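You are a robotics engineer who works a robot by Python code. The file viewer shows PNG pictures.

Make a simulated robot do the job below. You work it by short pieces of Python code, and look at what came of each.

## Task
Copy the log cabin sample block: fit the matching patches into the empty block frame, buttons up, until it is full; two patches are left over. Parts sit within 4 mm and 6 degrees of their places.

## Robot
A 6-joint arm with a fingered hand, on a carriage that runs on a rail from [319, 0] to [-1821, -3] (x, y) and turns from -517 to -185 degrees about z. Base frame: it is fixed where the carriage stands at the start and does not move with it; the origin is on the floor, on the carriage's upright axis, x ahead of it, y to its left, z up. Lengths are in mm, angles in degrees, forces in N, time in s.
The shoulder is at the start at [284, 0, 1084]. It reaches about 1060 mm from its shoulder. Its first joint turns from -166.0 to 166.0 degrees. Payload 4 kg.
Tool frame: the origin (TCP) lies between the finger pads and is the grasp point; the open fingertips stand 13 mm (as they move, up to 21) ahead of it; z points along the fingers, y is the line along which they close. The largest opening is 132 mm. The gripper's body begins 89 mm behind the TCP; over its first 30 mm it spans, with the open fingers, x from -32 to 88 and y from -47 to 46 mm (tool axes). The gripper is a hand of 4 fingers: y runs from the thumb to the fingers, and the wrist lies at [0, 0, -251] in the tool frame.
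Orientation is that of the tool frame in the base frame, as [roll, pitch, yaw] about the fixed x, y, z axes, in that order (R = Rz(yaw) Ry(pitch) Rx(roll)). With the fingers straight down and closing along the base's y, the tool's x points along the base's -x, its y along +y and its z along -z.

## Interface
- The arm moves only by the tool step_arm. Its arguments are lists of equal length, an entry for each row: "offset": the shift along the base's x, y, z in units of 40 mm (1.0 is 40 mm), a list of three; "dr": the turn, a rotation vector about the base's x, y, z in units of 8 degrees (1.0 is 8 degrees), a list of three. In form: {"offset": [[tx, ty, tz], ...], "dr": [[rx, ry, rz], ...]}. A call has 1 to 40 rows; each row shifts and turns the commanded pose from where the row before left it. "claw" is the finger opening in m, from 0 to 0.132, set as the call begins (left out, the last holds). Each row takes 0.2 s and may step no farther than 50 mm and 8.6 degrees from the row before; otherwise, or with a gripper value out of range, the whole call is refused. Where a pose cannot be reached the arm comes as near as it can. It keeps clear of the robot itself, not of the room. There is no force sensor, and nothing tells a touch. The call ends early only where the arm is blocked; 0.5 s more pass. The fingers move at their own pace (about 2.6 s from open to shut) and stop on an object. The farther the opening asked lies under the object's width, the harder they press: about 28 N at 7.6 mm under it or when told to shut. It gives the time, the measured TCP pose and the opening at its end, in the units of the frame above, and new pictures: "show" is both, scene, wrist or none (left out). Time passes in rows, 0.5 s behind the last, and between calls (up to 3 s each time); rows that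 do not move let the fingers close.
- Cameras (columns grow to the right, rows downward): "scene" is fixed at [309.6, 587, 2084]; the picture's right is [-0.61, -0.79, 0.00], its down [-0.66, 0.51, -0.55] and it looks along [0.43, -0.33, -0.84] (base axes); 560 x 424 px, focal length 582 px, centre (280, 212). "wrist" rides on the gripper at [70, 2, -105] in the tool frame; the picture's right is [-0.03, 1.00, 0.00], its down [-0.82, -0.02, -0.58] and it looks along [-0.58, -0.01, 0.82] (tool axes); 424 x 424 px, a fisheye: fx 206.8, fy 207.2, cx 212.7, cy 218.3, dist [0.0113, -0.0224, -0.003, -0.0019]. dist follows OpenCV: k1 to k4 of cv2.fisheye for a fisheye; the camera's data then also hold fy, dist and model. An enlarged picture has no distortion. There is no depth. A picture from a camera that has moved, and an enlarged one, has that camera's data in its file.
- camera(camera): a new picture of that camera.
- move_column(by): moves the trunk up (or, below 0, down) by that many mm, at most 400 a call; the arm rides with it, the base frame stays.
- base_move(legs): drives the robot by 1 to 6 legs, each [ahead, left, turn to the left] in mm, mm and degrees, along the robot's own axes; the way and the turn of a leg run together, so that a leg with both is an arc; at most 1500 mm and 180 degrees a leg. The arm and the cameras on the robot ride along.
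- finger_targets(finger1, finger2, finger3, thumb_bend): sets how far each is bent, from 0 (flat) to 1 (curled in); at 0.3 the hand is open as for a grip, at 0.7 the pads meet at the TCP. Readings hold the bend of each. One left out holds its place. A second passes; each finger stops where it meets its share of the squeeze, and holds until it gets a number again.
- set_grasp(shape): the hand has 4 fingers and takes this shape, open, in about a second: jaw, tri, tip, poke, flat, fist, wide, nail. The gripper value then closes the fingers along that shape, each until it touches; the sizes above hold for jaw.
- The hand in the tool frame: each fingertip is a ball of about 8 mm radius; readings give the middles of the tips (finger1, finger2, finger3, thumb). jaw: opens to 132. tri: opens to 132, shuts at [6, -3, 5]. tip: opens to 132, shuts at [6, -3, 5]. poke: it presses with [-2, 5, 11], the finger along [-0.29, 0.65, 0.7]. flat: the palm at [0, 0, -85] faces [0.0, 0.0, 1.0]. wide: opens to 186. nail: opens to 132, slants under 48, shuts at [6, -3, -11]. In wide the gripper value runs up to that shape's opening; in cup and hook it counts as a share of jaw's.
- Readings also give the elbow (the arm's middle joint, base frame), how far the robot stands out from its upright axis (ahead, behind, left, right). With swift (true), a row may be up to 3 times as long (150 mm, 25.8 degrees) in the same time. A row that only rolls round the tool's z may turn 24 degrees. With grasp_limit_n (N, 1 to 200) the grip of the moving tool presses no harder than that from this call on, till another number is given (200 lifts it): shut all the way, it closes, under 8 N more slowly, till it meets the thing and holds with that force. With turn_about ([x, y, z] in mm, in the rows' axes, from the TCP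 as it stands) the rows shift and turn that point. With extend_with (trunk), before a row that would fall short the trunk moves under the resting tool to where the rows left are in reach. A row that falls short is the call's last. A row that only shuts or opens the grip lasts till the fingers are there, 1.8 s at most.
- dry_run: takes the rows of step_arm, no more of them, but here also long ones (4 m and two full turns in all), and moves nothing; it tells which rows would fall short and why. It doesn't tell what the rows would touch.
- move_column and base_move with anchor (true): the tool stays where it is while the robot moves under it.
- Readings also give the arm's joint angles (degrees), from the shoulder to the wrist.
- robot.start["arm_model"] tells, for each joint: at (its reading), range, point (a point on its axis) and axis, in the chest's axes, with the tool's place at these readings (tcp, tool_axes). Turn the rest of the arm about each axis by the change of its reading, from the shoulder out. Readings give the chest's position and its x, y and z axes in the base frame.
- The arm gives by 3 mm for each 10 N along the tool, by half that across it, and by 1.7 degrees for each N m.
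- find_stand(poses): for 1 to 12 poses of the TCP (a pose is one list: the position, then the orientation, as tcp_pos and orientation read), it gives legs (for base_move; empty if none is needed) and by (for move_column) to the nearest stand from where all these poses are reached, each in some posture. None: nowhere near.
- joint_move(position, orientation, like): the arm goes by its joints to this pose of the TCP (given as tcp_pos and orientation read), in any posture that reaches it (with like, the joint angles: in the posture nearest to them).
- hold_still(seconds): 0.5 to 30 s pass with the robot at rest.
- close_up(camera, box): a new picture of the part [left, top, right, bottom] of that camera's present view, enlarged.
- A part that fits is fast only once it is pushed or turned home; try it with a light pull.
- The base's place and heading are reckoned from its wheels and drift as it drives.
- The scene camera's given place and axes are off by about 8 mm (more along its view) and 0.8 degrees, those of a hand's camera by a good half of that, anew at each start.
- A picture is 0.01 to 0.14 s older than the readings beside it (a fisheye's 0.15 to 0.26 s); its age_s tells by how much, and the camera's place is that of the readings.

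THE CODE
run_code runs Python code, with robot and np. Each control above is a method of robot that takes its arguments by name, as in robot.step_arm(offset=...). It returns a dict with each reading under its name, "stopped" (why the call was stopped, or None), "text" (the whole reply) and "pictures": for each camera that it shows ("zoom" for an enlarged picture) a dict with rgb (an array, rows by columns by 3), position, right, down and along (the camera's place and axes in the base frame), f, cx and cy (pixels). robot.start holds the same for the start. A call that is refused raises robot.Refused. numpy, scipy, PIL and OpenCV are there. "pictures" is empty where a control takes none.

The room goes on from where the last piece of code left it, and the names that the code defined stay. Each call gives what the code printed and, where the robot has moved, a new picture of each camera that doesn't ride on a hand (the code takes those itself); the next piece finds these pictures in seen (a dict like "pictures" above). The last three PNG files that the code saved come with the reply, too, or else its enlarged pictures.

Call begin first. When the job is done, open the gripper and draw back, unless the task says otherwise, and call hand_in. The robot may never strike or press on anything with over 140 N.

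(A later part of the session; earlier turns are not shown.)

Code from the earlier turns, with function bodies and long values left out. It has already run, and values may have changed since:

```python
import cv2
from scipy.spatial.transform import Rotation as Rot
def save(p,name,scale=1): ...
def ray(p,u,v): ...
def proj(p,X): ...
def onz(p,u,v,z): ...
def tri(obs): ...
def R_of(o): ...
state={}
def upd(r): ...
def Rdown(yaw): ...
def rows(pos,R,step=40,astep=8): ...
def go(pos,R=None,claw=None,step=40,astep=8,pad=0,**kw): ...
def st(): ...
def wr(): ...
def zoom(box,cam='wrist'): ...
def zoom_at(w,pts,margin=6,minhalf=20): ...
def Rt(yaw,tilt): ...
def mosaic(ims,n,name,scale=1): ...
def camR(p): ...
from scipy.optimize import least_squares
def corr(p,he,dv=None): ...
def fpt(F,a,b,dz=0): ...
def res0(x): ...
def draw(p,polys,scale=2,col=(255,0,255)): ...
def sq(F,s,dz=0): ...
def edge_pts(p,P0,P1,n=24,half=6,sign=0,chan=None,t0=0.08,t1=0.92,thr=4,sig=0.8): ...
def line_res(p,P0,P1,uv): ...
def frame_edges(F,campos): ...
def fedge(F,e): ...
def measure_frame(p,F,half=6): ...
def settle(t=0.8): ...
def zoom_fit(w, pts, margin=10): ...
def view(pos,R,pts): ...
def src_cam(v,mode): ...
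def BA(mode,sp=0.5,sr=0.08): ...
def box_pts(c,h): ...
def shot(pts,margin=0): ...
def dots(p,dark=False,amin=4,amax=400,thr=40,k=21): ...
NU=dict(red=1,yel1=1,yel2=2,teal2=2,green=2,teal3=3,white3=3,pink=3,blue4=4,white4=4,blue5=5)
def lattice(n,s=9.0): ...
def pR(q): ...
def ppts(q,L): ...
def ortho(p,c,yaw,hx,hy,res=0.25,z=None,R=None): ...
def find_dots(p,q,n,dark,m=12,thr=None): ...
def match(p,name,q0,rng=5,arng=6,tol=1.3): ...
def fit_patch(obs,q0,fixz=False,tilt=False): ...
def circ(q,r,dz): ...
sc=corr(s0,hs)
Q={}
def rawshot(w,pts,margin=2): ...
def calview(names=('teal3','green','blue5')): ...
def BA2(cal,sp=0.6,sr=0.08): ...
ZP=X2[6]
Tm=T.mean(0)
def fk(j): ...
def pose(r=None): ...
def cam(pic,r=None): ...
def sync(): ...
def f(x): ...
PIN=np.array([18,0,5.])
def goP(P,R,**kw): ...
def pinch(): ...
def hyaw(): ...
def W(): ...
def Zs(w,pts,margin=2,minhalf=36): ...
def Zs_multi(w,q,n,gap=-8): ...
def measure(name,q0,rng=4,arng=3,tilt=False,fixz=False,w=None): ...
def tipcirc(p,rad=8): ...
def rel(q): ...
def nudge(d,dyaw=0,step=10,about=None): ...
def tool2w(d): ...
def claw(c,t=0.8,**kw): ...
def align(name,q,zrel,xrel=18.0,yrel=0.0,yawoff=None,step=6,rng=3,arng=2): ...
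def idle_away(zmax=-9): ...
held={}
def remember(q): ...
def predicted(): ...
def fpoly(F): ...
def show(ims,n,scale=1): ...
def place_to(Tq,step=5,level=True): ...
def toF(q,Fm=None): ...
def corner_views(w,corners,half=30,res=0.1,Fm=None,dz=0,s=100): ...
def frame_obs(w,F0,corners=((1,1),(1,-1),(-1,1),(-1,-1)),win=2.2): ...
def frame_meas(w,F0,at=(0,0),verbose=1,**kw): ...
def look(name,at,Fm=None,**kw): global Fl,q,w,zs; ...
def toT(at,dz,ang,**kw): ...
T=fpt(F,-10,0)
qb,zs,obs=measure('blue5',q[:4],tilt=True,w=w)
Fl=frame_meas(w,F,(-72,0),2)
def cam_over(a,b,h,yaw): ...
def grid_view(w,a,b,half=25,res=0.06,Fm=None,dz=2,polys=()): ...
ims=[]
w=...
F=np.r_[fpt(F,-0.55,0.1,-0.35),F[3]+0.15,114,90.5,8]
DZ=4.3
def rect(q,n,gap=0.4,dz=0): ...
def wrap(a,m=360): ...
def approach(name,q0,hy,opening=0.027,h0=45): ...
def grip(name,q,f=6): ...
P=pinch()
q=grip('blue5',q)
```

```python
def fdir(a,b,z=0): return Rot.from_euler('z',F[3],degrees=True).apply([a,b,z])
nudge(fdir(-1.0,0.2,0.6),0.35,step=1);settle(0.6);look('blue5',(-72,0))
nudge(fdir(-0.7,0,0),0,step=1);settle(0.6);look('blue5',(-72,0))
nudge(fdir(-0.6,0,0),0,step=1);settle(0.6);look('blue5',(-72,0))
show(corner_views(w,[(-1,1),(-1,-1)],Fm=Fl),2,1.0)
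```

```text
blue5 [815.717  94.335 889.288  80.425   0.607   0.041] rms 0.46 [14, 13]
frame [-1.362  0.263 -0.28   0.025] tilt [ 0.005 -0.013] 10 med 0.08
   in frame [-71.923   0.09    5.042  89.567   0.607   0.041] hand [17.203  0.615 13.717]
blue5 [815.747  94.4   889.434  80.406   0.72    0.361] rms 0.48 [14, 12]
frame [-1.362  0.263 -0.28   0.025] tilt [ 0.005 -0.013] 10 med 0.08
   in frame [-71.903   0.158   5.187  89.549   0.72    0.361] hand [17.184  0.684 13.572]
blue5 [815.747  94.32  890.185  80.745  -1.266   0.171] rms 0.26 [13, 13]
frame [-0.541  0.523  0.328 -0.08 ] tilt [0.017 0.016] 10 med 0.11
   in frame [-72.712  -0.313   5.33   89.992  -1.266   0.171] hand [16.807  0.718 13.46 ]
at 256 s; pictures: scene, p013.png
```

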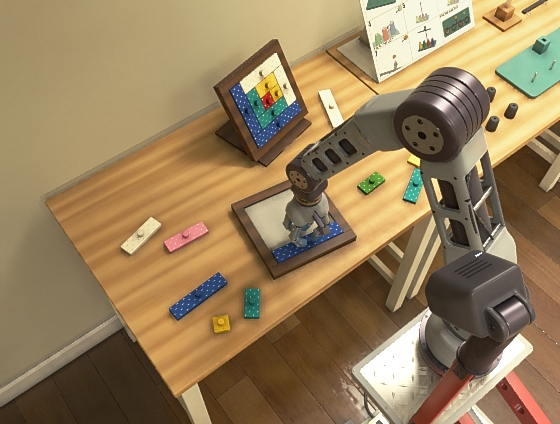

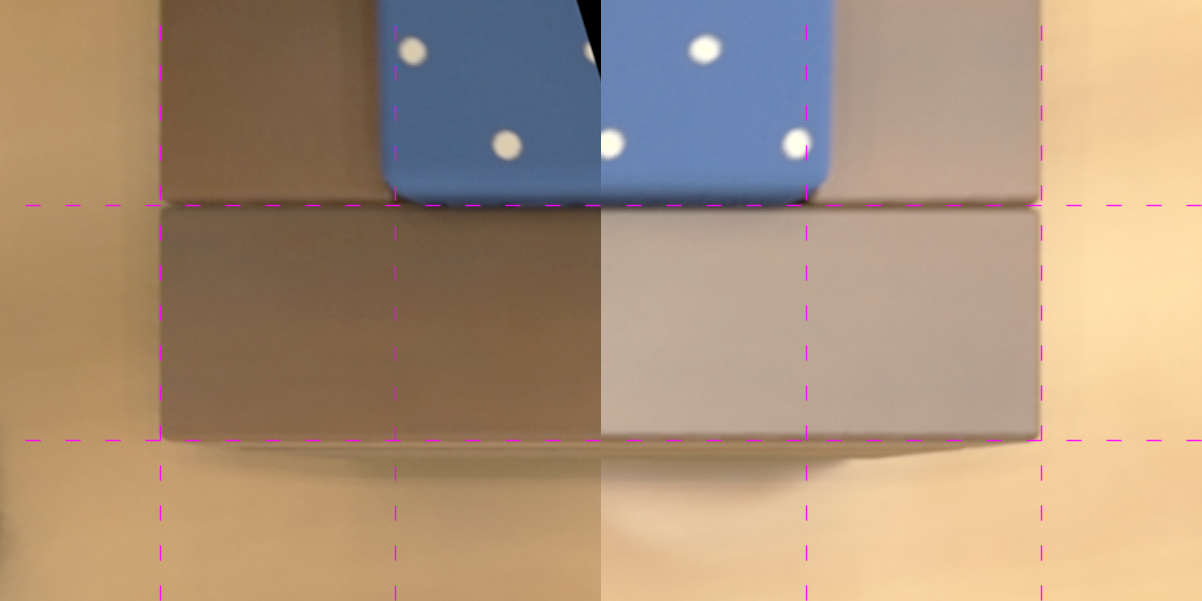

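```python
nudge([0,0,-0.9]);settle(0.6);look('blue5',(-72,0))
claw(0.027,1.0,grasp_limit_n=200);look('blue5',(-72,0))
nudge([0,0,16],step=6);settle(0.7)
qb,zs,obs=measure('blue5',np.r_[q[:4]],rng=3,arng=2);print(toF(qb))
import io,contextlib
def quiet(fn,*a,**k):
    with contextlib.redirect_stdout(io.StringIO()): return fn(*a,**k)
def relw():
    qq,zs,obs=quiet(measure,'blue5',qb,rng=3,arng=1);p,R=pose();return p-qq[:3],hyaw()-qq[3]+90
def raw(d,dyaw=0):
    upd(robot.step_arm(offset=[[x/40 for x in d]],dr=[[0,0,dyaw/8]]));settle(0.6)
b0,y0=relw();acc=np.zeros(3)
for d in [(0.3,0,0)]*5+[(-0.3,0,0)]*5+[(0,0.3,0)]*5+[(0,-0.3,0)]*5+[(0,0,0.3)]*4+[(0,0,-0.3)]*4:
    raw(d);acc+=d;b,y=relw();print(acc,b-b0,round(y-y0,2),state['r']['joint angles'])
```

```text
blue5 [815.454  94.252 888.81   80.861  -0.254  -0.114] rms 0.26 [13, 13]
frame [-0.859  0.484 -0.19   0.012] tilt [ 0.009 -0.023] 10 med 0.15
   in frame [-72.673  -0.272   4.473  90.016  -0.254  -0.114] hand [16.881  0.711 13.4  ]
claw 0.027 w 27.6 [[17.7, 24.7, 5.3], [-18.2, 21.8, 4.8], [-18.3, -20.9, 4.9], [18.9, -20.7, 4.7]] [0.6, 0.62, 0.62, 0.62]
blue5 [815.714  94.183 888.754  80.858   0.215  -0.087] rms 0.37 [14, 12]
frame [-0.646  0.356 -0.11   0.011] tilt [ 0.069 -0.089] 12 med 0.14
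   in frame [-72.617  -0.171   4.337  90.014   0.215  -0.087] hand [16.613  0.686 13.457]
blue5 [815.788  94.223 889.183  80.818] rms 0.30 [15, 14]
[-73.196   0.222   4.657  89.985]
[0.3 0.  0. ] [-0.009 -0.002 -0.002] -0.0 [-12.5, 20.4, 0.0, 127.6, -0.3, 31.9, -67.9]
[0.6 0.  0. ] [1.414 0.156 0.007] -0.03 [-12.4, 20.6, 0.0, 127.4, -0.3, 32.0, -67.9]
[0.9 0.  0. ] [1.396 0.186 0.006] -0.04 [-12.5, 20.5, 0.0, 127.4, -0.3, 32.0, -67.9]
[1.2 0.  0. ] [1.389 0.184 0.004] -0.04 [-12.5, 20.5, 0.0, 127.4, -0.3, 32.0, -67.9]
[1.5 0.  0. ] [ 1.382  0.194 -0.002] -0.03 [-12.5, 20.5, 0.0, 127.4, -0.3, 32.0, -67.9]
[1.2 0.  0. ] [1.383 0.194 0.002] -0.03 [-12.5, 20.5, 0.0, 127.4, -0.3, 32.0, -67.9]
[0.9 0.  0. ] [ 0.709  0.079 -0.056] -0.04 [-12.5, 20.5, 0.0, 127.5, -0.3, 31.9, -67.9]
[0.6 0.  0. ] [ 0.694  0.071 -0.062] -0.03 [-12.5, 20.5, 0.0, 127.5, -0.3, 31.9, -67.9]
[0.3 0.  0. ] [ 0.694  0.074 -0.055] -0.03 [-12.5, 20.5, 0.0, 127.5, -0.3, 31.9, -67.9]
[-0.  0.  0.] [ 0.692  0.072 -0.058] -0.03 [-12.5, 20.5, 0.0, 127.5, -0.3, 31.9, -67.9]
[-0.   0.3  0. ] [-0.088  0.676 -0.028] -0.02 [-12.6, 20.4, 0.0, 127.6, -0.3, 31.9, -67.8]
[-0.   0.6  0. ] [-0.089  0.671 -0.039] -0.02 [-12.6, 20.4, 0.0, 127.6, -0.3, 31.9, -67.8]
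[-0.   0.9  0. ] [ 0.53   1.443 -0.045] -0.01 [-12.6, 20.5, 0.0, 127.5, -0.3, 31.9, -67.7]
[-0.   1.2  0. ] [-0.255  2.083  0.007] -0.02 [-12.8, 20.4, 0.0, 127.6, -0.3, 31.9, -67.6]
[-0.   1.5  0. ] [-0.257  2.075 -0.007] -0.02 [-12.8, 20.4, 0.0, 127.6, -0.3, 31.9, -67.6]
[-0.   1.2  0. ] [-0.088  0.68  -0.022] -0.02 [-12.6, 20.4, 0.0, 127.6, -0.3, 31.9, -67.8]
[-0.   0.9  0. ] [-0.08   0.681 -0.028] -0.02 [-12.6, 20.4, 0.0, 127.6, -0.3, 31.9, -67.8]
[-0.   0.6  0. ] [-0.082  0.686 -0.028] -0.02 [-12.6, 20.4, 0.0, 127.6, -0.3, 31.9, -67.8]
[-0.   0.3  0. ] [-0.082  0.688 -0.028] -0.02 [-12.6, 20.4, 0.0, 127.6, -0.3, 31.9, -67.8]
[-0. -0.  0.] [-0.081  0.686 -0.027] -0.02 [-12.6, 20.4, 0.0, 127.6, -0.3, 31.9, -67.8]
[-0.  -0.   0.3] [-0.08   0.681 -0.027] -0.02 [-12.6, 20.4, 0.0, 127.6, -0.3, 31.9, -67.8]
[-0.  -0.   0.6] [-0.078  0.678 -0.028] -0.02 [-12.6, 20.4, 0.0, 127.6, -0.3, 31.9, -67.8]
[-0.  -0.   0.9] [-0.067  0.682  0.959] -0.01 [-12.6, 20.3, 0.0, 127.6, -0.3, 32.0, -67.8]
[-0.  -0.   1.2] [-0.089  0.663  0.959] -0.02 [-12.6, 20.3, 0.0, 127.6, -0.3, 32.0, -67.8]
[-0.  -0.   0.9] [-0.085  0.669  0.961] -0.02 [-12.6, 20.3, 0.0, 127.6, -0.3, 32.0, -67.8]
[-0.  -0.   0.6] [-0.081  0.676 -0.025] -0.02 [-12.6, 20.4, 0.0, 127.6, -0.3, 31.9, -67.8]
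[-0.  -0.   0.3] [-0.07   0.687 -0.015] -0.02 [-12.6, 20.4, 0.0, 127.6, -0.3, 31.9, -67.8]
[-0. -0. -0.] [-0.079  0.688 -0.023] -0.02 [-12.6, 20.4, 0.0, 127.6, -0.3, 31.9, -67.8]
at 289 s; pictures: scene, 836_zoom.png, 840_zoom.png, 841_zoom.png
```

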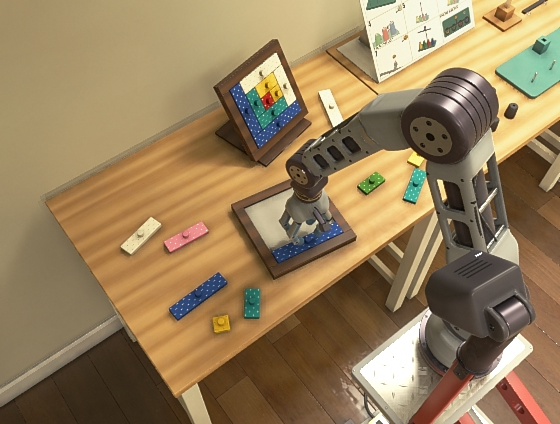

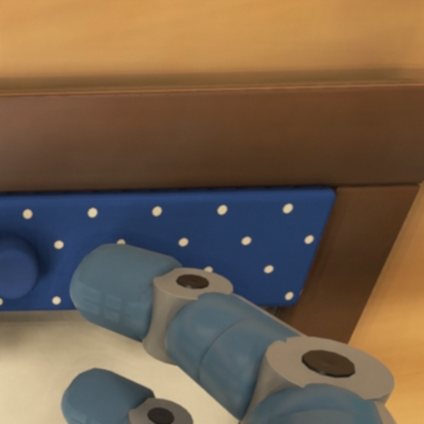

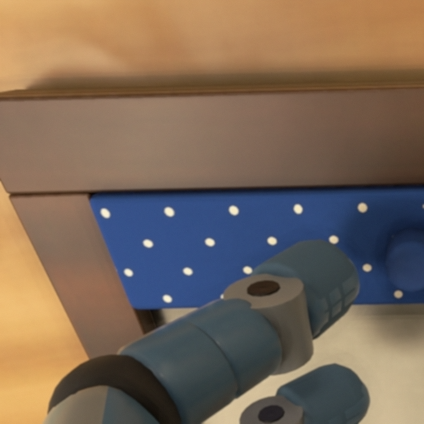

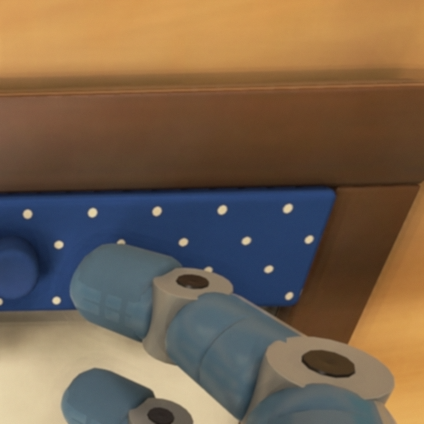

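```python
PL={'blue5':np.array([-72.65,-0.2,DZ,90.0])}
def fromF(l,Fm=None):
    Fm=F if Fm is None else Fm
    return np.r_[fpt(Fm,l[0],l[1],l[2]),Fm[3]+l[3]]
def cyaw():
    j=state['r']['joint angles'];c=-90-j[0]-j[6];h=hyaw();return c+wrap(h-c)
def travel(P,yaw,step=30,**kw):
    P0=pinch();y0=cyaw();n=max(1,int(np.ceil(abs(yaw-y0)/60)))
    for k in range(1,n+1):
        goP(P0+(np.array(P)-P0)*k/n,Rdown(y0+(yaw-y0)*k/n),step=step,astep=6,**kw)
def patch_obs(w,name,q0,rng=3,arng=1,maxr=165):
    n=NU[name];out=[]
    if n<=2: parts=[(-18*n-3,18*n+3)]
    else: parts=[(-18*n-3,0),(0,18*n+3)]
    for u0,u1 in parts:
        pts=ppts(q0,np.array([[u0,-20,0],[u1,-20,0],[u1,20,0],[u0,20,0]]));uv=proj(w,pts)
        if np.hypot(*(uv-[212,218]).T).max()>maxr+25 or uv[:,1].mean()>330: continue
        z=Zs(w,pts,margin=3);m=match(z,name,q0,rng,arng)
        if m is not None and len(m[0])>=3: out.append((z,*m))
    return out
def ref_meas(w,F0,at=(0,0),free=False,skip=()):
    obs=frame_obs(w,F0);cp=w['position'];po={}
    for nm,l in PL.items():
        if nm in skip: continue
        o=patch_obs(w,nm,fromF(l,F0))
        if o: po[nm]=o
    nms=list(po);sp,sa=(3,3) if free else (0.15,0.1)
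    def res(x):
        R=pR(x[:6]);nrm=R.apply([0,0,1]);out=[]
        for ax,sg,lev,kind,X in obs:
            d=X-cp;Y=cp+d*((x[:3]-cp)@nrm)/(d@nrm);l=R.inv().apply(Y-x[:3])
            out.append((l[ax]-sg*lev)/(0.12+0.0012*np.linalg.norm(d[:2])))
        out=[np.array(out),(x[:3]-F0[:3])/[1.,1.,0.6],[(x[3]-F0[3])/0.4],x[4:6]/0.15]
        for k,nm in enumerate(nms):
            dl=x[6+3*k:9+3*k];l=PL[nm]+[dl[0],dl[1],0,dl[2]];out.append(dl/[sp,sp,sa])
            for z,L,uv in po[nm]: out.append((proj(z,x[:3]+R.apply(ppts(l,L)))-uv).ravel()/0.6)
        return np.concatenate(out)
    s=least_squares(res,np.r_[F0[:4],0,0,np.zeros(3*len(nms))],loss='soft_l1');x=s.x
    A=np.array([*at,0.]);c=x[:3]+pR(x[:6]).apply(A)-pR(x[:4]).apply(A);Fn=np.r_[c,x[3],F0[4:]]
    new={nm:PL[nm]+[x[6+3*k],x[7+3*k],0,x[8+3*k]] for k,nm in enumerate(nms)}
    print('ref',toF(Fn[:4],F0)[:4].round(2),'edges',len(obs),{nm:sum(len(o[1]) for o in po[nm]) for nm in nms},'med %.2f'%np.median(np.abs(s.fun)))
    return Fn,new
def overview(w,Fm,res=0.25):
    z=Zs(w,sq(Fm,100),margin=0);im,_,_=ortho(z,fpt(Fm,0,0,DZ),Fm[3]-90,118,118,res);return (255*(im/255.)**0.75).astype(np.uint8)
def survey(yaws=(None,),h=215,back=45):
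    global w,Fl
    acc={}
    for y in yaws:
        y=F[3]+90*round((cyaw()-F[3])/90) if y is None else y
        R=Rdown(y);T=fpt(F,0,0,h)+R.apply([back,0,0])-R.apply(Tm)+R.apply(PIN)
        travel(T,y);settle(0.8);w=W();Fl,new=ref_meas(w,F,free=True)
        for nm in new: acc.setdefault(nm,[]).append(new[nm])
    for nm in acc: PL[nm]=np.mean(acc[nm],0);print('  ',nm,PL[nm].round(2),np.ptp(acc[nm],axis=0).round(2))
nudge([0,0,40],step=15);claw(0.132,2.0)
survey((F[3],F[3]-90))
show([overview(w,Fl)],1)
```

```text
claw 0.132 w 132.0 [[18.2, 74.3, 5.3], [-18.6, 74.7, 4.7], [-17.6, -73.4, 4.3], [19.2, -74.0, 5.6]] [0.3, 0.3, 0.3, 0.3]
ref [-0.79 -0.2  -0.15 -0.04] edges 15 {'blue5': 49} med 0.28
ref [ 0.4   0.04 -0.11  0.01] edges 16 {'blue5': 40} med 0.30
   blue5 [-72.66  -0.22   4.3   89.98] [0.22 0.23 0.   0.05]
at 300 s; pictures: scene, p014.png
```

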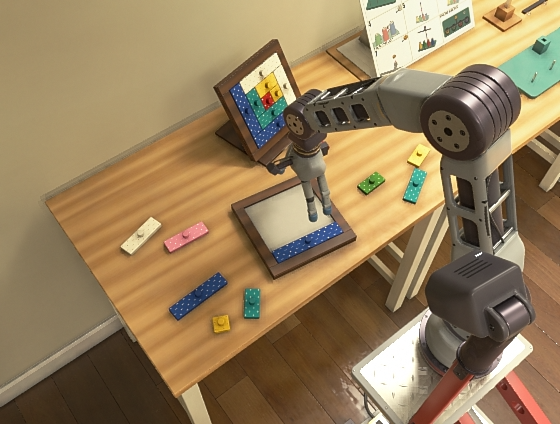

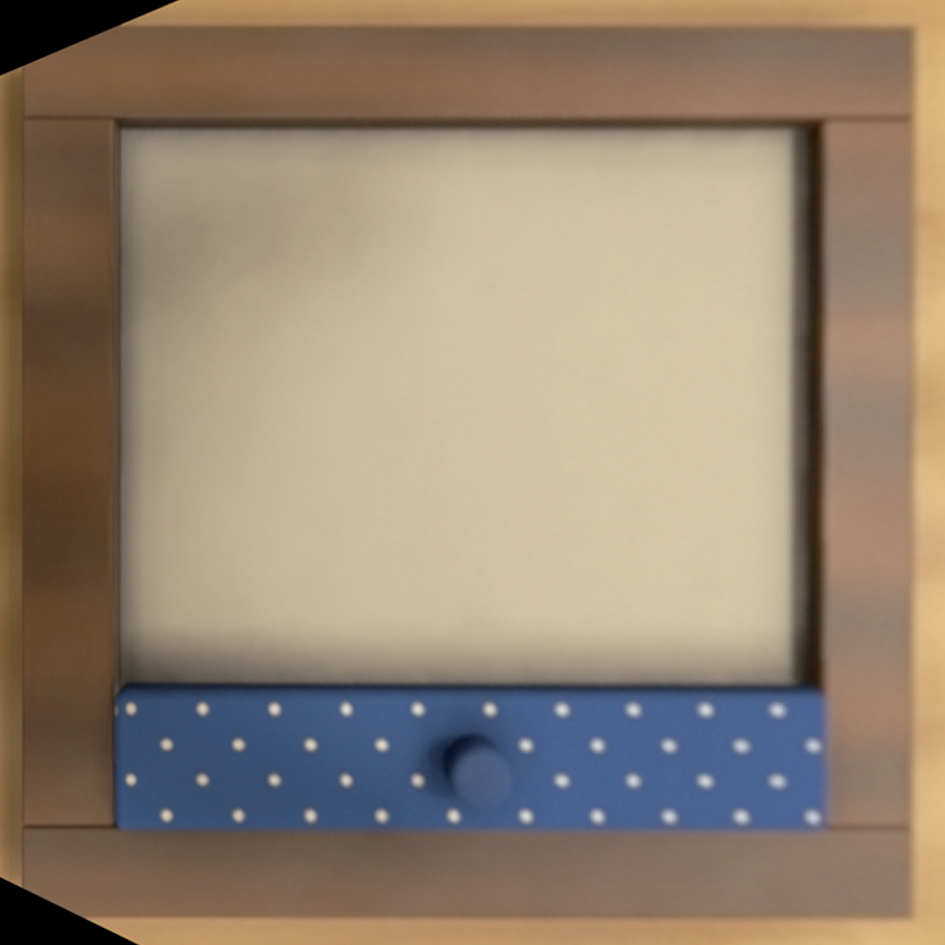

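```python
travel([850,340,990],0);settle(0.8);w=W();ims=[]
for nm in('blue4','teal2','yel1','pink','white3'):
    q0=Q[nm].copy();q0[2]=ZP;best=None
    for add in((0,90) if NU[nm]==1 else (0,)):
        q,zs,obs=measure(nm,q0+[0,0,0,add],rng=6,arng=8 if NU[nm]<3 else 4,w=w,fixz=True)
        k=sum(len(o[1]) for o in obs)
        if q is not None and(best is None or k>best[0]): best=(k,q)
    if best: Q[nm]=best[1]
    ims.append(draw(zs[0],[rect(Q[nm],NU[nm])],1))
show(ims+[w],3)
def pick(name,hy,f=6):
    global q
    q0=Q[name];P=pinch()
    if P[2]<945: goP([P[0],P[1],950],pose()[1])
    travel([q0[0],q0[1],max(950,min(P[2],990))],hy)
    q=approach(name,q0,hy);Q[name]=q.copy();q=grip(name,q,f)
    nudge([0,0,8],step=4);settle(0.6)
    q,zs,obs=measure(name,predicted(),rng=4,arng=3,tilt=True);remember(q);print('   lifted',rel(q))
    return rel(q)[2]<16
```

```text
blue4 [864.579 375.057 872.252  93.318] rms 0.45 [15, 16]
teal2 [774.501 288.577 872.252 141.692] rms 0.33 [14]
yel1 [784.131 369.15  872.252  63.479] rms 0.53 [3]
yel1 [776.126 373.081 872.252 153.395] rms 0.62 [6]
pink [1014.54   312.399  872.252   86.07 ] rms 0.33 [14, 14]
white3 [1084.317  397.781  872.252  105.611] rms 0.35 [18, 17]
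at 305 s; pictures: scene, p015.png
```

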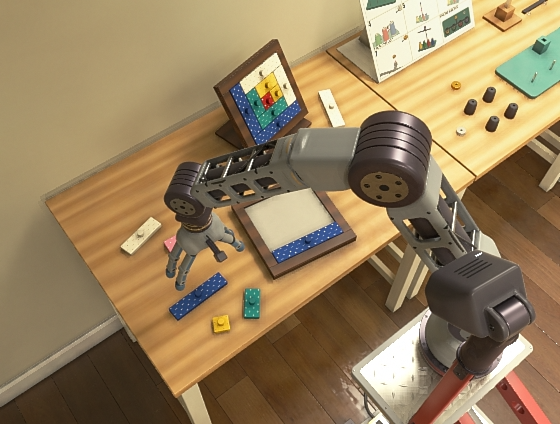

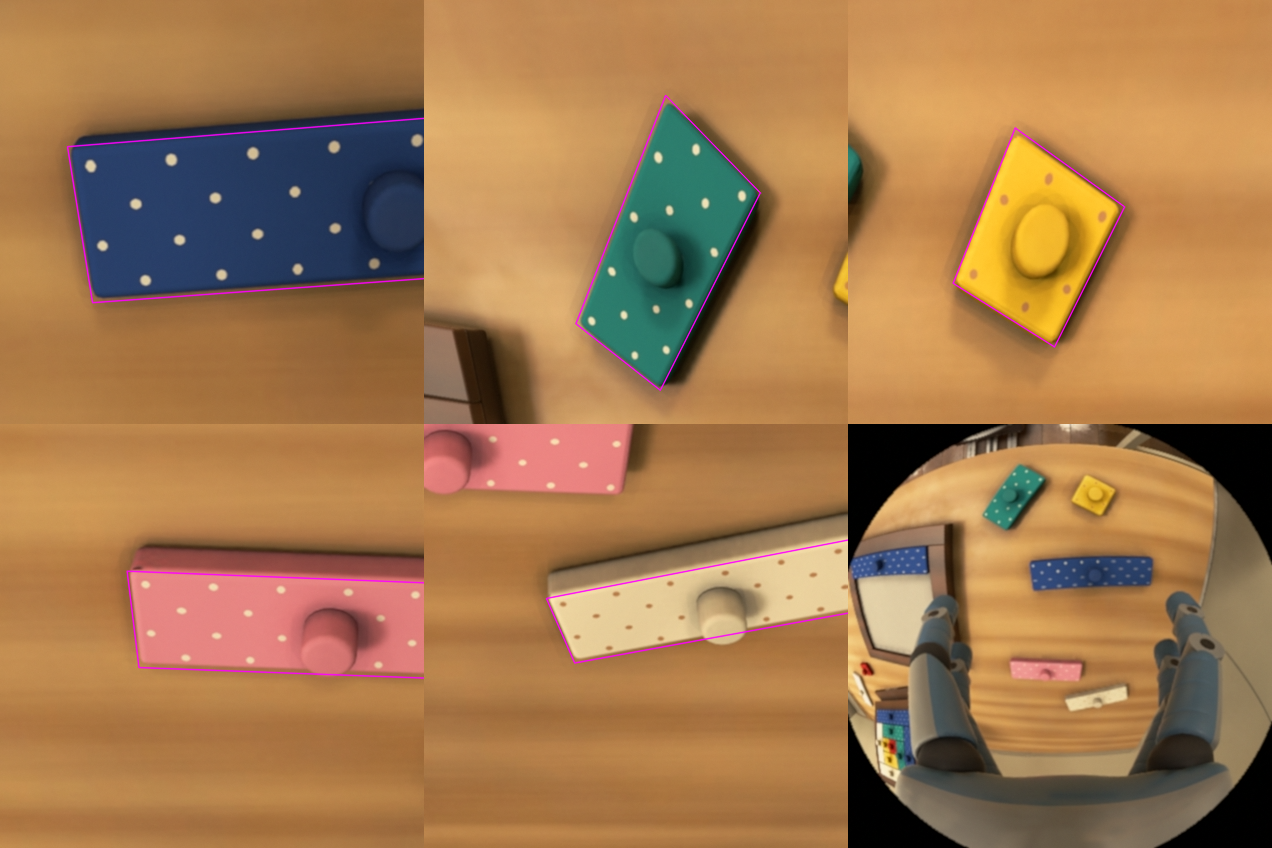

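```python
def approach(name,q0,hy,opening=0.027,h0=45):
    m=90 if NU[name]==1 else 180
    off=q0[3]-hy
    if abs(wrap(off,45))<3: off=round(off/45)*45
    goP([q0[0],q0[1],q0[2]+h0+25],Rdown(hy),claw=opening,grasp_limit_n=200);settle(1.5)
    q,zs,obs=measure(name,q0[:4],rng=6,arng=5)
    assert q is not None and np.linalg.norm(q[:3]-q0[:3])<8 and sum(len(o[1]) for o in obs)>=4,'patch not where expected'
    assert abs(state['r']['width']-opening*1000)<4
    def al(q,zrel,step):
        p,R=pose();dy=wrap(q[3]-off-hyaw(),m)
        Rn=Rdown(hyaw()+dy);sync();go(q[:3]-Rn.apply([18,0,zrel]),Rn,step=step);settle(0.6)
        q2,zs,obs=quiet(measure,name,q,rng=3,arng=2);print('   rel',rel(q2),'dyaw %.2f'%wrap(q2[3]-off-hyaw(),m),sum(len(o[1]) for o in obs));return q2
    q=al(q,30,15);q=al(q,17,6)
    for k in range(6):
        e=rel(q)-[18,0,17.0]
        if abs(e[0])<0.45 and abs(e[1])<0.9: break
        nudge(tool2w([e[0]*0.8,e[1]*0.8,0]),step=3);settle(0.6);q,zs,obs=quiet(measure,name,q,rng=3,arng=2);print('   rel',rel(q))
    dz=np.floor(rel(q)[2]-13.45);raw((0,0,-dz));q,zs,obs=quiet(measure,name,q,rng=3,arng=2);print('   down',rel(q))
    return q
def look(name,at):
    global q,Fl,w,zs
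    w=W();q,zs,obs=quiet(measure,name,predicted(),rng=4,arng=3,tilt=True,w=w);remember(q)
    Fl,new=ref_meas(w,F,at);l=toF(q,Fl);print('   in frame',l.round(2),'hand',held['t'].round(2),sum(len(o[1]) for o in obs));return l
def carry(name,at,ang,hy):
    P=pinch();goP([P[0],P[1],945],pose()[1],step=15)
    T=fpt(F,*at);travel([T[0],T[1],945],hy,step=22)
    place_to([T[0],T[1],F[2]+24,F[3]+ang],step=10,level=False)
    return look(name,at)
ok=pick('blue4',Q['blue4'][3]-90);print(ok)
if ok:
    l=carry('blue4',(17.8,70.5),0,F[3]-90)
    show([w],1,1.5)
```

```text
blue4 [865.296 374.835 872.398  93.293] rms 0.36 [15, 15]
   rel [17.256  1.638 29.155] dyaw 0.10 22
   rel [18.48  -0.443 17.599] dyaw 0.09 19
   rel [17.85   0.323 17.593]
   down [17.847  0.351 13.701]
claw 0.0 w 5.7 [[17.4, 15.5, 5.4], [-17.9, 7.2, 5.7], [-18.3, -5.8, 5.5], [18.8, -12.4, 6.8]] [0.66, 0.71, 0.71, 0.68]
blue4 [865.371 376.793 873.089  93.179   0.695  -0.165] rms 0.59 [10, 8]
   gripped [17.591  1.658 13.784]
blue4 [864.541 377.31  880.927  93.167   0.936   0.629] rms 0.64 [10, 8]
   lifted [17.542  1.54  13.72 ]
True
ref [-0.    0.18 -0.16  0.03] edges 11 {'blue5': 14} med 0.29
   in frame [17.97 69.62 24.6  -0.2   0.63 -1.43] hand [17.47  1.56 13.29] 18
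at 325 s; pictures: scene, p016.png
```

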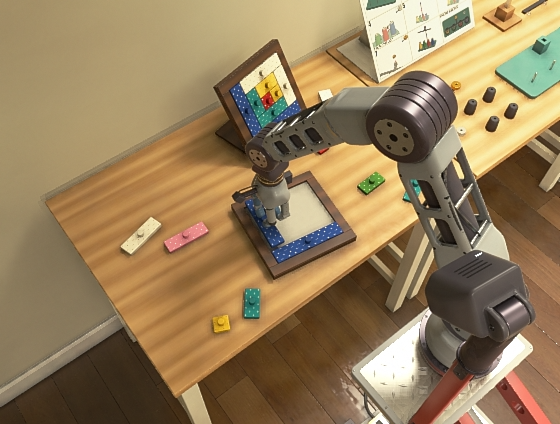

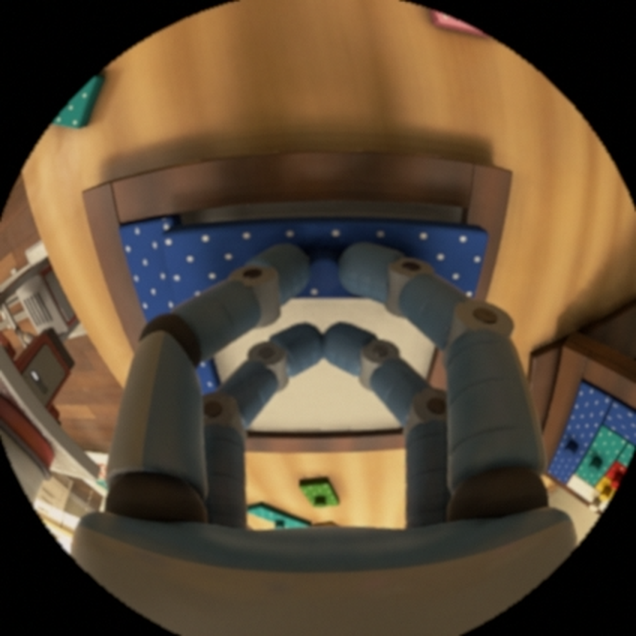

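```python
def servo(name,at,ang,tol,dz=18.5,maxit=8,level=True):
    """tol: (a,b) tolerances"""
    l=toF(q,Fl)
    toT(at,dz,ang,level=level and max(abs(l[4]-0.3),abs(l[5]))>0.6);l=look(name,at)
    for k in range(maxit):
        e=np.array(at)-l[:2];ey=wrap(ang-l[3],90 if NU[name]==1 else 180)
        ytol=max(0.33,1.1/NU[name])
        if abs(l[5])>0.7 and level and NU[name]>1:
            toT(at,dz,ang);l=look(name,at);continue
        if abs(e[0])<tol[0] and abs(e[1])<tol[1] and abs(ey)<ytol: return l,True
        g=0.8 if k<3 else 0.55
        nudge(fdir(e[0]*g,e[1]*g,0),ey*0.8 if abs(ey)>=ytol else 0,about=held['t']);settle(0.6);l=look(name,at)
    return l,False
def down(name,at,d):
    n=int(np.ceil(d/2));upd(robot.step_arm(offset=[[0,0,-d/n/40]]*n,dr=[[0,0,0]]*n));settle(0.6);return look(name,at)
at=(17.8,71.2)
l,ok=servo('blue4',at,0,(0.33,0.7));print(ok)
if ok:
    l0=l;l=down('blue4',at,round(l[2]-14))
    if abs(l[5]-l0[5])<0.7: l=down('blue4',at,round(l[2]-9.5))
show([w]+zs,3,1.4)
```

```text
ref [-0.01 -0.08 -0.02 -0.02] edges 11 {'blue5': 10} med 0.24
   in frame [16.58 71.24 19.21  0.08 -0.15 -0.07] hand [17.49  1.57 13.27] 18
ref [0.36 0.7  0.07 0.05] edges 11 {'blue5': 12} med 0.26
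   in frame [18.53 71.78 19.22  0.04 -0.05 -0.14] hand [17.48  1.58 13.28] 18
ref [-0.02 -0.08  0.16  0.08] edges 11 {'blue5': 11} med 0.28
   in frame [18.05 70.84 19.07 -0.01 -0.16 -0.07] hand [17.48  1.58 13.28] 18
True
ref [0.54 0.02 0.32 0.06] edges 11 {'blue5': 12} med 0.26
   in frame [17.69 70.86 13.48  0.01 -0.11 -0.16] hand [17.48  1.58 13.28] 18
ref [-0.1   0.04  0.2   0.07] edges 11 {'blue5': 11} med 0.23
   in frame [17.97 70.68  9.55  0.   -0.19 -0.07] hand [17.48  1.58 13.27] 18
at 332 s; pictures: scene, p017.png
```

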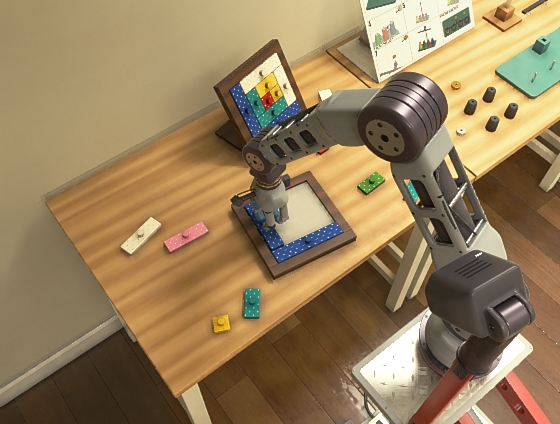

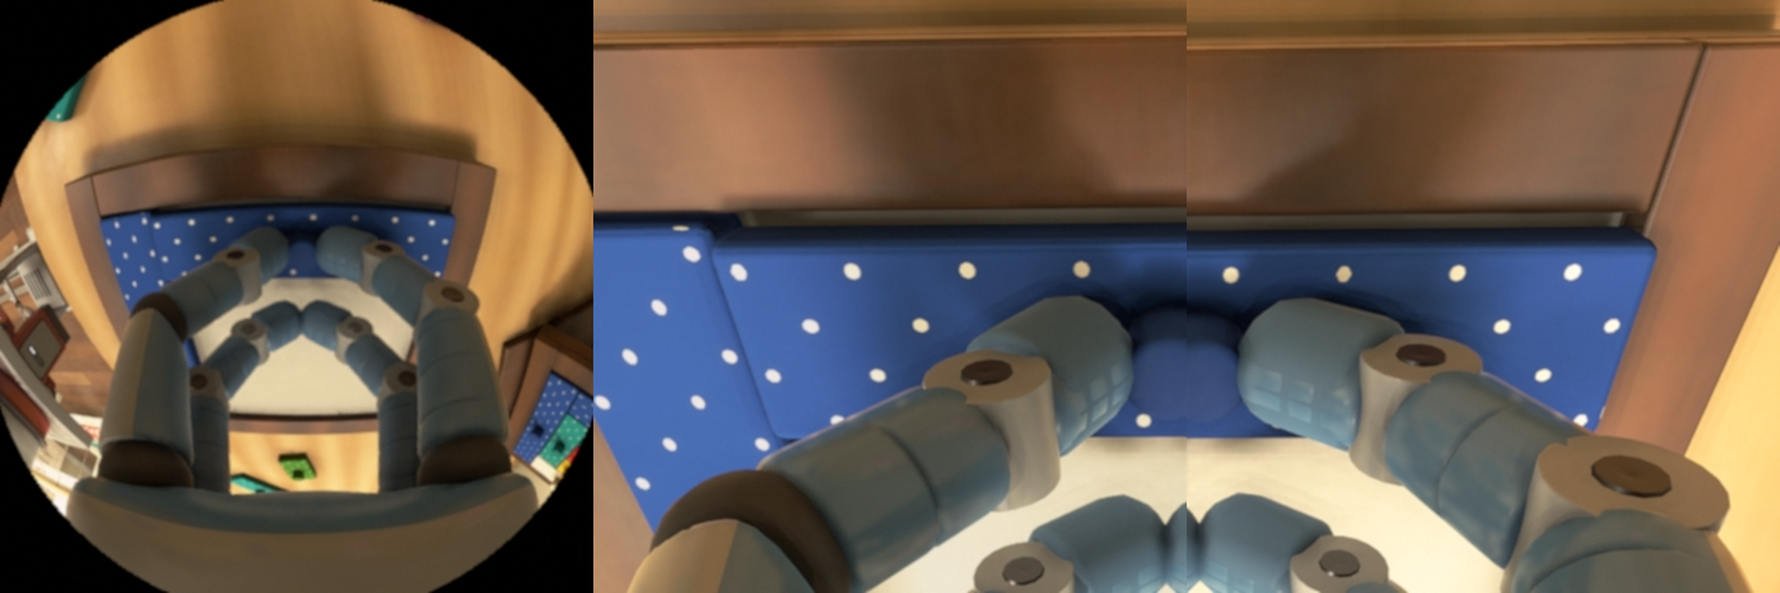

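```python
def seat(name,at,goal,maxit=5):
    """goal: dict axis->(snug value, sign)"""
    l=toF(q,Fl);d=np.floor(l[2]-DZ+0.15)
    if d>0: l=down(name,at,d)
    assert l[2]<DZ+1.6,'did not sink'
    for k in range(maxit):
        mv=np.zeros(2);done=True
        for ax,(val,sg) in goal.items():
            gap=(val-l[ax])*sg
            if gap>0.2: mv[ax]=sg*(gap+0.2 if k==0 else max(min(gap,0.8),0.5));done=False
        if done: break
        h0=held['t'].copy();l0=l
        nudge(fdir(*mv),step=1.2);settle(0.6);l=look(name,at)
        if k>0 and (abs(held['t'][0]-h0[0])>0.3 or abs(l[4]-l0[4])>1.2): break
    return l
def release(name,at,opening=0.025):
    l=toF(q,Fl)
    if l[2]>DZ+0.55: l=down(name,at,1)
    quiet(claw,opening,1.0,grasp_limit_n=200);l=look(name,at)
    PL[name]=np.array([l[0],l[1],DZ,l[3]])
    upd(robot.step_arm(offset=[[0,0,5/40]]*3+[[0,0,15/40]]*3,dr=[[0,0,0]]*6));return l
l=seat('blue4',at,{1:(72.7,1)})
l=release('blue4',at)
quiet(claw,0.132,2.0);survey((F[3]-90,F[3]));show([overview(w,Fl)],1)
```

```text
ref [0.95 0.14 0.74 0.07] edges 11 {'blue5': 11} med 0.23
   in frame [18.73 71.33  4.28 -0.05  0.4  -0.17] hand [17.56  1.99 13.51] 18
ref [0.48 0.22 0.36 0.16] edges 11 {'blue5': 11} med 0.31
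   in frame [18.71 72.45  4.82 -0.33 -1.87 -0.18] hand [16.92  1.58 13.38] 19
ref [0.5  0.29 0.24 0.07] edges 11 {'blue5': 11} med 0.22
   in frame [18.73 72.47  4.88 -0.32 -2.03 -0.14] hand [16.99  1.7  13.45] 19
ref [ 0.14 -0.09  0.01  0.06] edges 11 {'blue5': 11} med 0.16
   in frame [18.7  72.68  4.76 -0.12 -1.63 -0.1 ] hand [16.74  1.86 13.35] 19
ref [-0.21  0.2  -0.24  0.08] edges 14 {'blue5': 10} med 0.18
   in frame [18.77 72.5   4.11 -0.09  0.43  0.02] hand [16.06  1.97 14.25] 18
ref [ 0.94  0.36 -0.22 -0.03] edges 16 {'blue5': 40, 'blue4': 40} med 0.35
ref [-0.16  0.35 -0.2  -0.23] edges 15 {'blue5': 50, 'blue4': 31} med 0.34
   blue5 [-72.84  -0.43   4.3   90.08] [0.09 0.47 0.   0.09]
   blue4 [18.49 72.55  4.3   0.  ] [0.1  0.14 0.   0.05]
at 352 s; pictures: scene, p018.png
```

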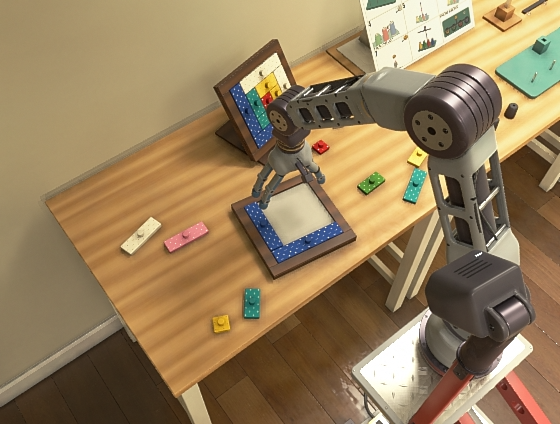

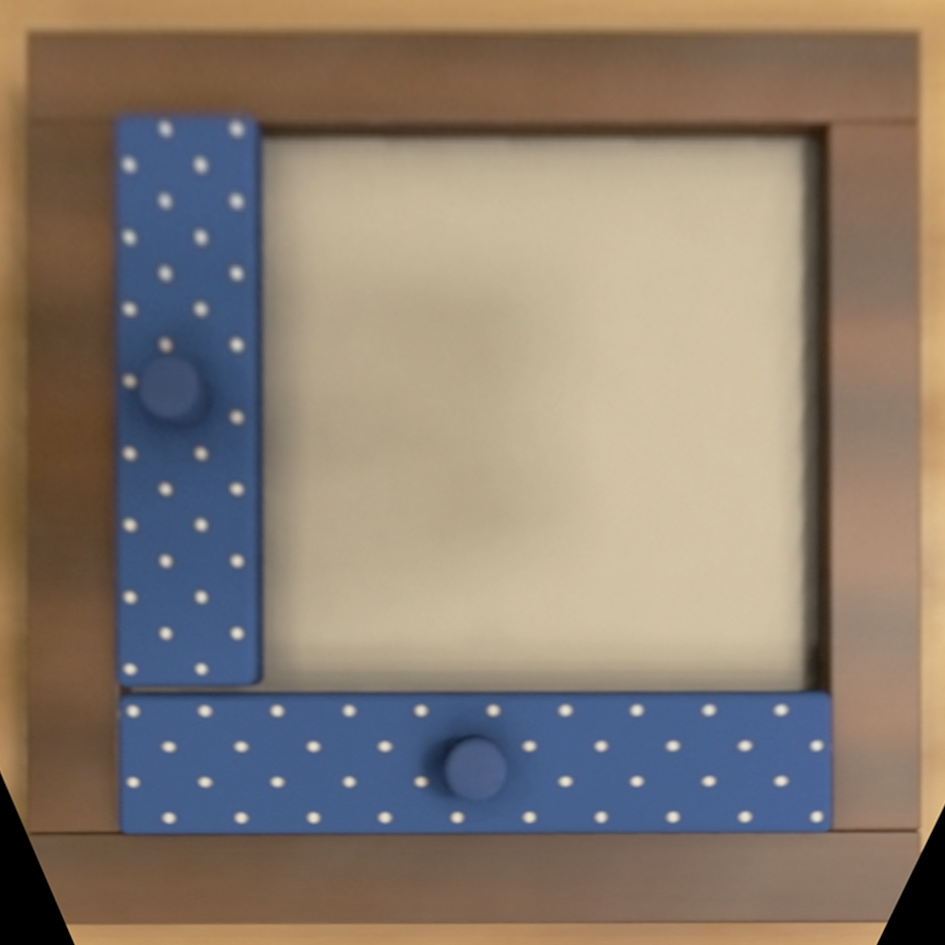

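```python
print('panel corner',onz(sc,378,83,861),onz(sc,327,50,861))
travel([850,-250,1000],0);settle(0.8);w=W();ims=[]
Q['teal3']=np.r_[onz(sc,414,185.5,873)[:2],ZP,Q['teal3'][3]]
def relocate(nm,w,rng=7,arng=8):
    q0=Q[nm].copy()[:4];q0[2]=ZP;best=None
    for add in((0,90) if NU[nm]==1 else (0,)):
        q,zs,obs=measure(nm,q0+[0,0,0,add],rng=rng,arng=arng,w=w,fixz=True)
        k=sum(len(o[1]) for o in obs)
        if q is not None and(best is None or k>best[0]): best=(k,q)
    if best: Q[nm]=best[1]
    z=Zs(w,rect(Q[nm],NU[nm],-14));return draw(z,[rect(Q[nm],NU[nm])],1)
for nm in('teal3','yel2'): ims.append(relocate(nm,w))
ims.append(w)
travel([1020,-220,1000],0);settle(0.8);w=W();wS=w
for nm in('white4','red'): ims.append(relocate(nm,w,arng=6))
show(ims+[w],3,1.3)
```

```text
panel corner [1126.839 -430.804  861.   ] [1328.625 -402.944  861.   ]
teal3 [ 784.455 -241.362  872.252  118.667] rms 0.33 [16, 17]
yel2 [ 850.139 -321.214  872.252  108.6  ] rms 0.58 [14]
SHORT 3.5768461371587894 0.3084594520662126 t: 357.6
tcp_pos: [1040.9, -218.9, 1005.2]
orientation: [-179.7, 0.0, -179.9]
width: 132.0
shape: tip
bend: [0.3, 0.3, 0.3, 0.3]
fingertips: [[17.7, 74.6, 4.9], [-18.4, 73.4, 5.4], [-19.2, -74.1, 5.1], [17.5, -74.5, 5.3]]
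joint angles: [19.4, 39.5, 0.0, 76.7, -0.3, 63.7, -109.4]
elbow: [705.9, -99.5
white4 [1125.177 -246.083  872.252  157.294] rms 0.64 [20, 18]
red [1033.707 -130.32   872.252   93.184] rms 0.46 [6]
red [1042.625 -129.894  872.252  183.069] rms 0.43 [3]
at 358 s; pictures: scene, p019.png
```

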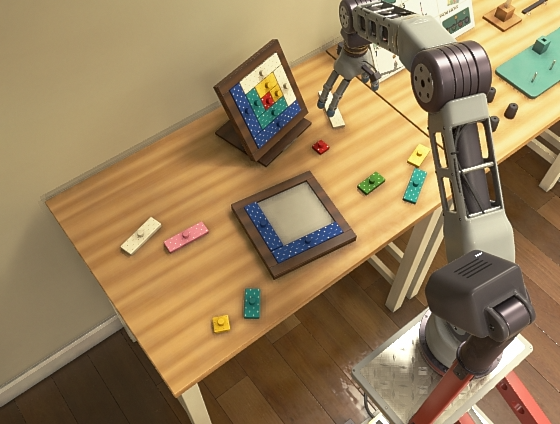

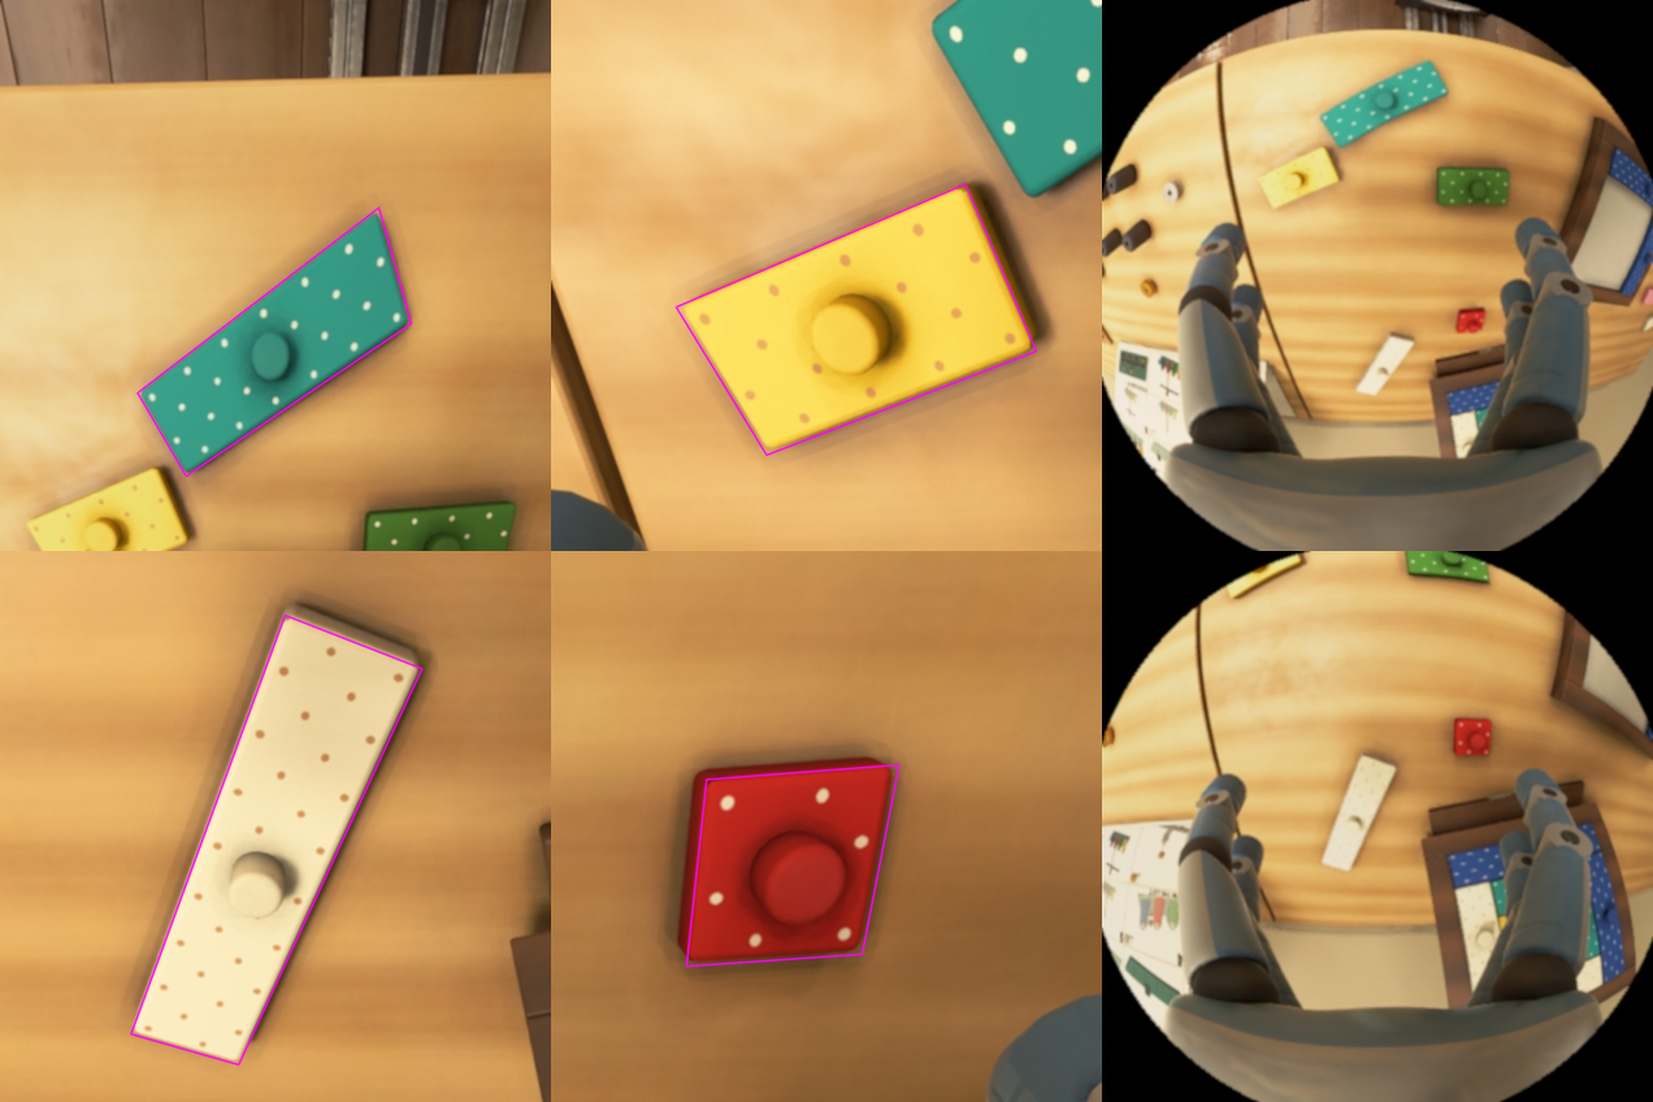

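```python
quiet(claw,0.027,2.0)
travel([1040,-250,990],56);settle(0.5)
ok=pick('white4',56);print(ok,state['r']['joint angles'])
if ok:
    P=pinch();goP([P[0],P[1],950],pose()[1],step=15);settle(0.4)
    goP([1010,-230,950],pose()[1],step=20);settle(0.4)
    off=wrap(q[3]-hyaw()-90,180);print(off)
    l=carry('white4',(71.0,-17.9),90,F[3]-off)
    show([w]+zs,3,1.4)
```

```text
SHORT 4.391475093780829 0.14519772463677175 t: 365.4
tcp_pos: [1046.7, -238.2, 995.5]
orientation: [-179.9, 0.1, -124.0]
width: 26.5
shape: tip
bend: [0.62, 0.62, 0.62, 0.62]
fingertips: [[17.3, 20.8, 5.7], [-17.9, 21.1, 5.3], [-18.8, -21.8, 4.7], [17.7, -21.8, 5.1]]
joint angles: [21.0, 41.8, 0.0, 73.9, 0.1, 64.2, -167.1]
elbow: [715.0, -113
white4 [1124.804 -246.637  872.493  157.278] rms 0.41 [14, 16]
   rel [17.065 -0.141 30.225] dyaw 0.05 22
   rel [18.026  0.834 17.503] dyaw -0.50 22
   down [18.022 -0.264 13.81 ]
claw 0.0 w 6.3 [[18.8, 12.6, 5.0], [-17.6, 7.5, 4.7], [-18.4, -4.2, 4.6], [18.0, -13.1, 4.3]] [0.67, 0.7, 0.71, 0.66]
white4 [1124.231 -246.214  872.882  157.318    1.228   -0.344] rms 0.31 [8, 12]
   gripped [17.927  0.045 13.664]
white4 [1124.803 -246.401  879.934  157.124    1.214   -0.551] rms 0.28 [8, 12]
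   lifted [17.958  0.113 13.68 ]
True [18.1, 60.6, 0.0, 52.8, 0.1, 66.8, -164.5]
Traceback (most recent call last):
  File "code52", line 6, in <module>
    P=pinch();goP([P[0],P[1],950],pose()[1],step=15);settle(0.4)
                                                     ~~~~~~^^^^^
  File "code13", line 2, in settle
    def settle(t=0.8): return upd(robot.hold_still(seconds=t))
                                  ~~~~~~~~~~~~~~~~^^^^^^^^^^^
Refused: 0.4 is not a number from 0.5 to 30
at 379 s; pictures: scene, 1110_zoom.png, 1114_zoom.png, 1115_zoom.png
```

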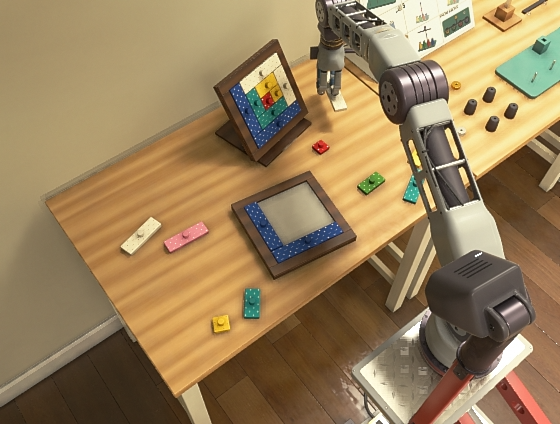

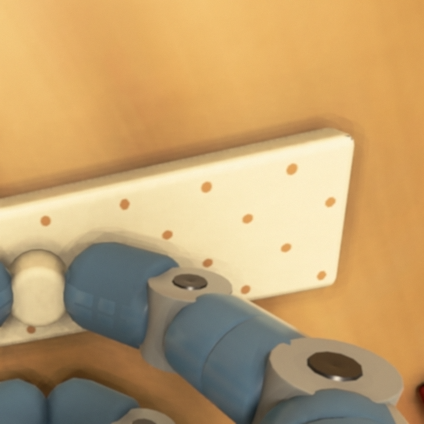

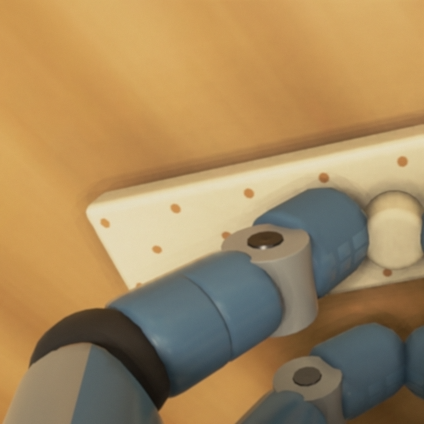

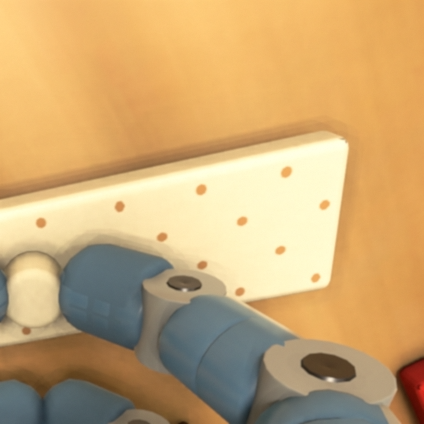

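```python
def settle(t=0.8): return upd(robot.hold_still(seconds=max(t,0.5)))
settle();goP([1010,-230,950],pose()[1],step=20);settle()
off=wrap(q[3]-hyaw()-90,180);print(off)
at=(71.2,-17.9)
l=carry('white4',at,90,F[3]-off)
l,ok=servo('white4',at,90,(0.7,0.33));print(ok)
def insert(name,at):
    l0=toF(q,Fl);l=down(name,at,round(l0[2]-14))
    if abs(l[5]-l0[5])<0.7 and abs(l[4]-l0[4])<1.5 and l[2]<15.2:
        l=down(name,at,round(l[2]-9.5))
        return l,(abs(l[5]-l0[5])<0.9 and abs(l[4]-l0[4])<2 and l[2]<10.7)
    return l,False
if ok: l,ok=insert('white4',at);print(ok)
show([w]+zs,3,1.4)
```

```text
10.683971843922535
ref [-0.81  0.1  -0.29  0.07] edges 9 {} med 0.22
   in frame [ 71.95 -18.4   22.57  89.87   1.04   2.3 ] hand [17.9  -0.04 13.68] 20
ref [-0.76 -0.05  0.32  0.02] edges 10 {} med 0.10
   in frame [ 70.88 -17.74  18.43  89.89   0.34  -0.21] hand [17.89 -0.07 13.7 ] 20
True
ref [-0.72 -0.17  0.28  0.03] edges 10 {} med 0.10
   in frame [ 70.85 -17.68  15.12  89.87   0.37  -0.2 ] hand [17.89 -0.07 13.71] 20
ref [-0.58  0.06  0.34  0.06] edges 9 {} med 0.21
   in frame [ 71.03 -17.7    8.89  89.84   0.37  -0.24] hand [17.88 -0.07 13.72] 20
True
at 392 s; pictures: scene, p020.png
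```

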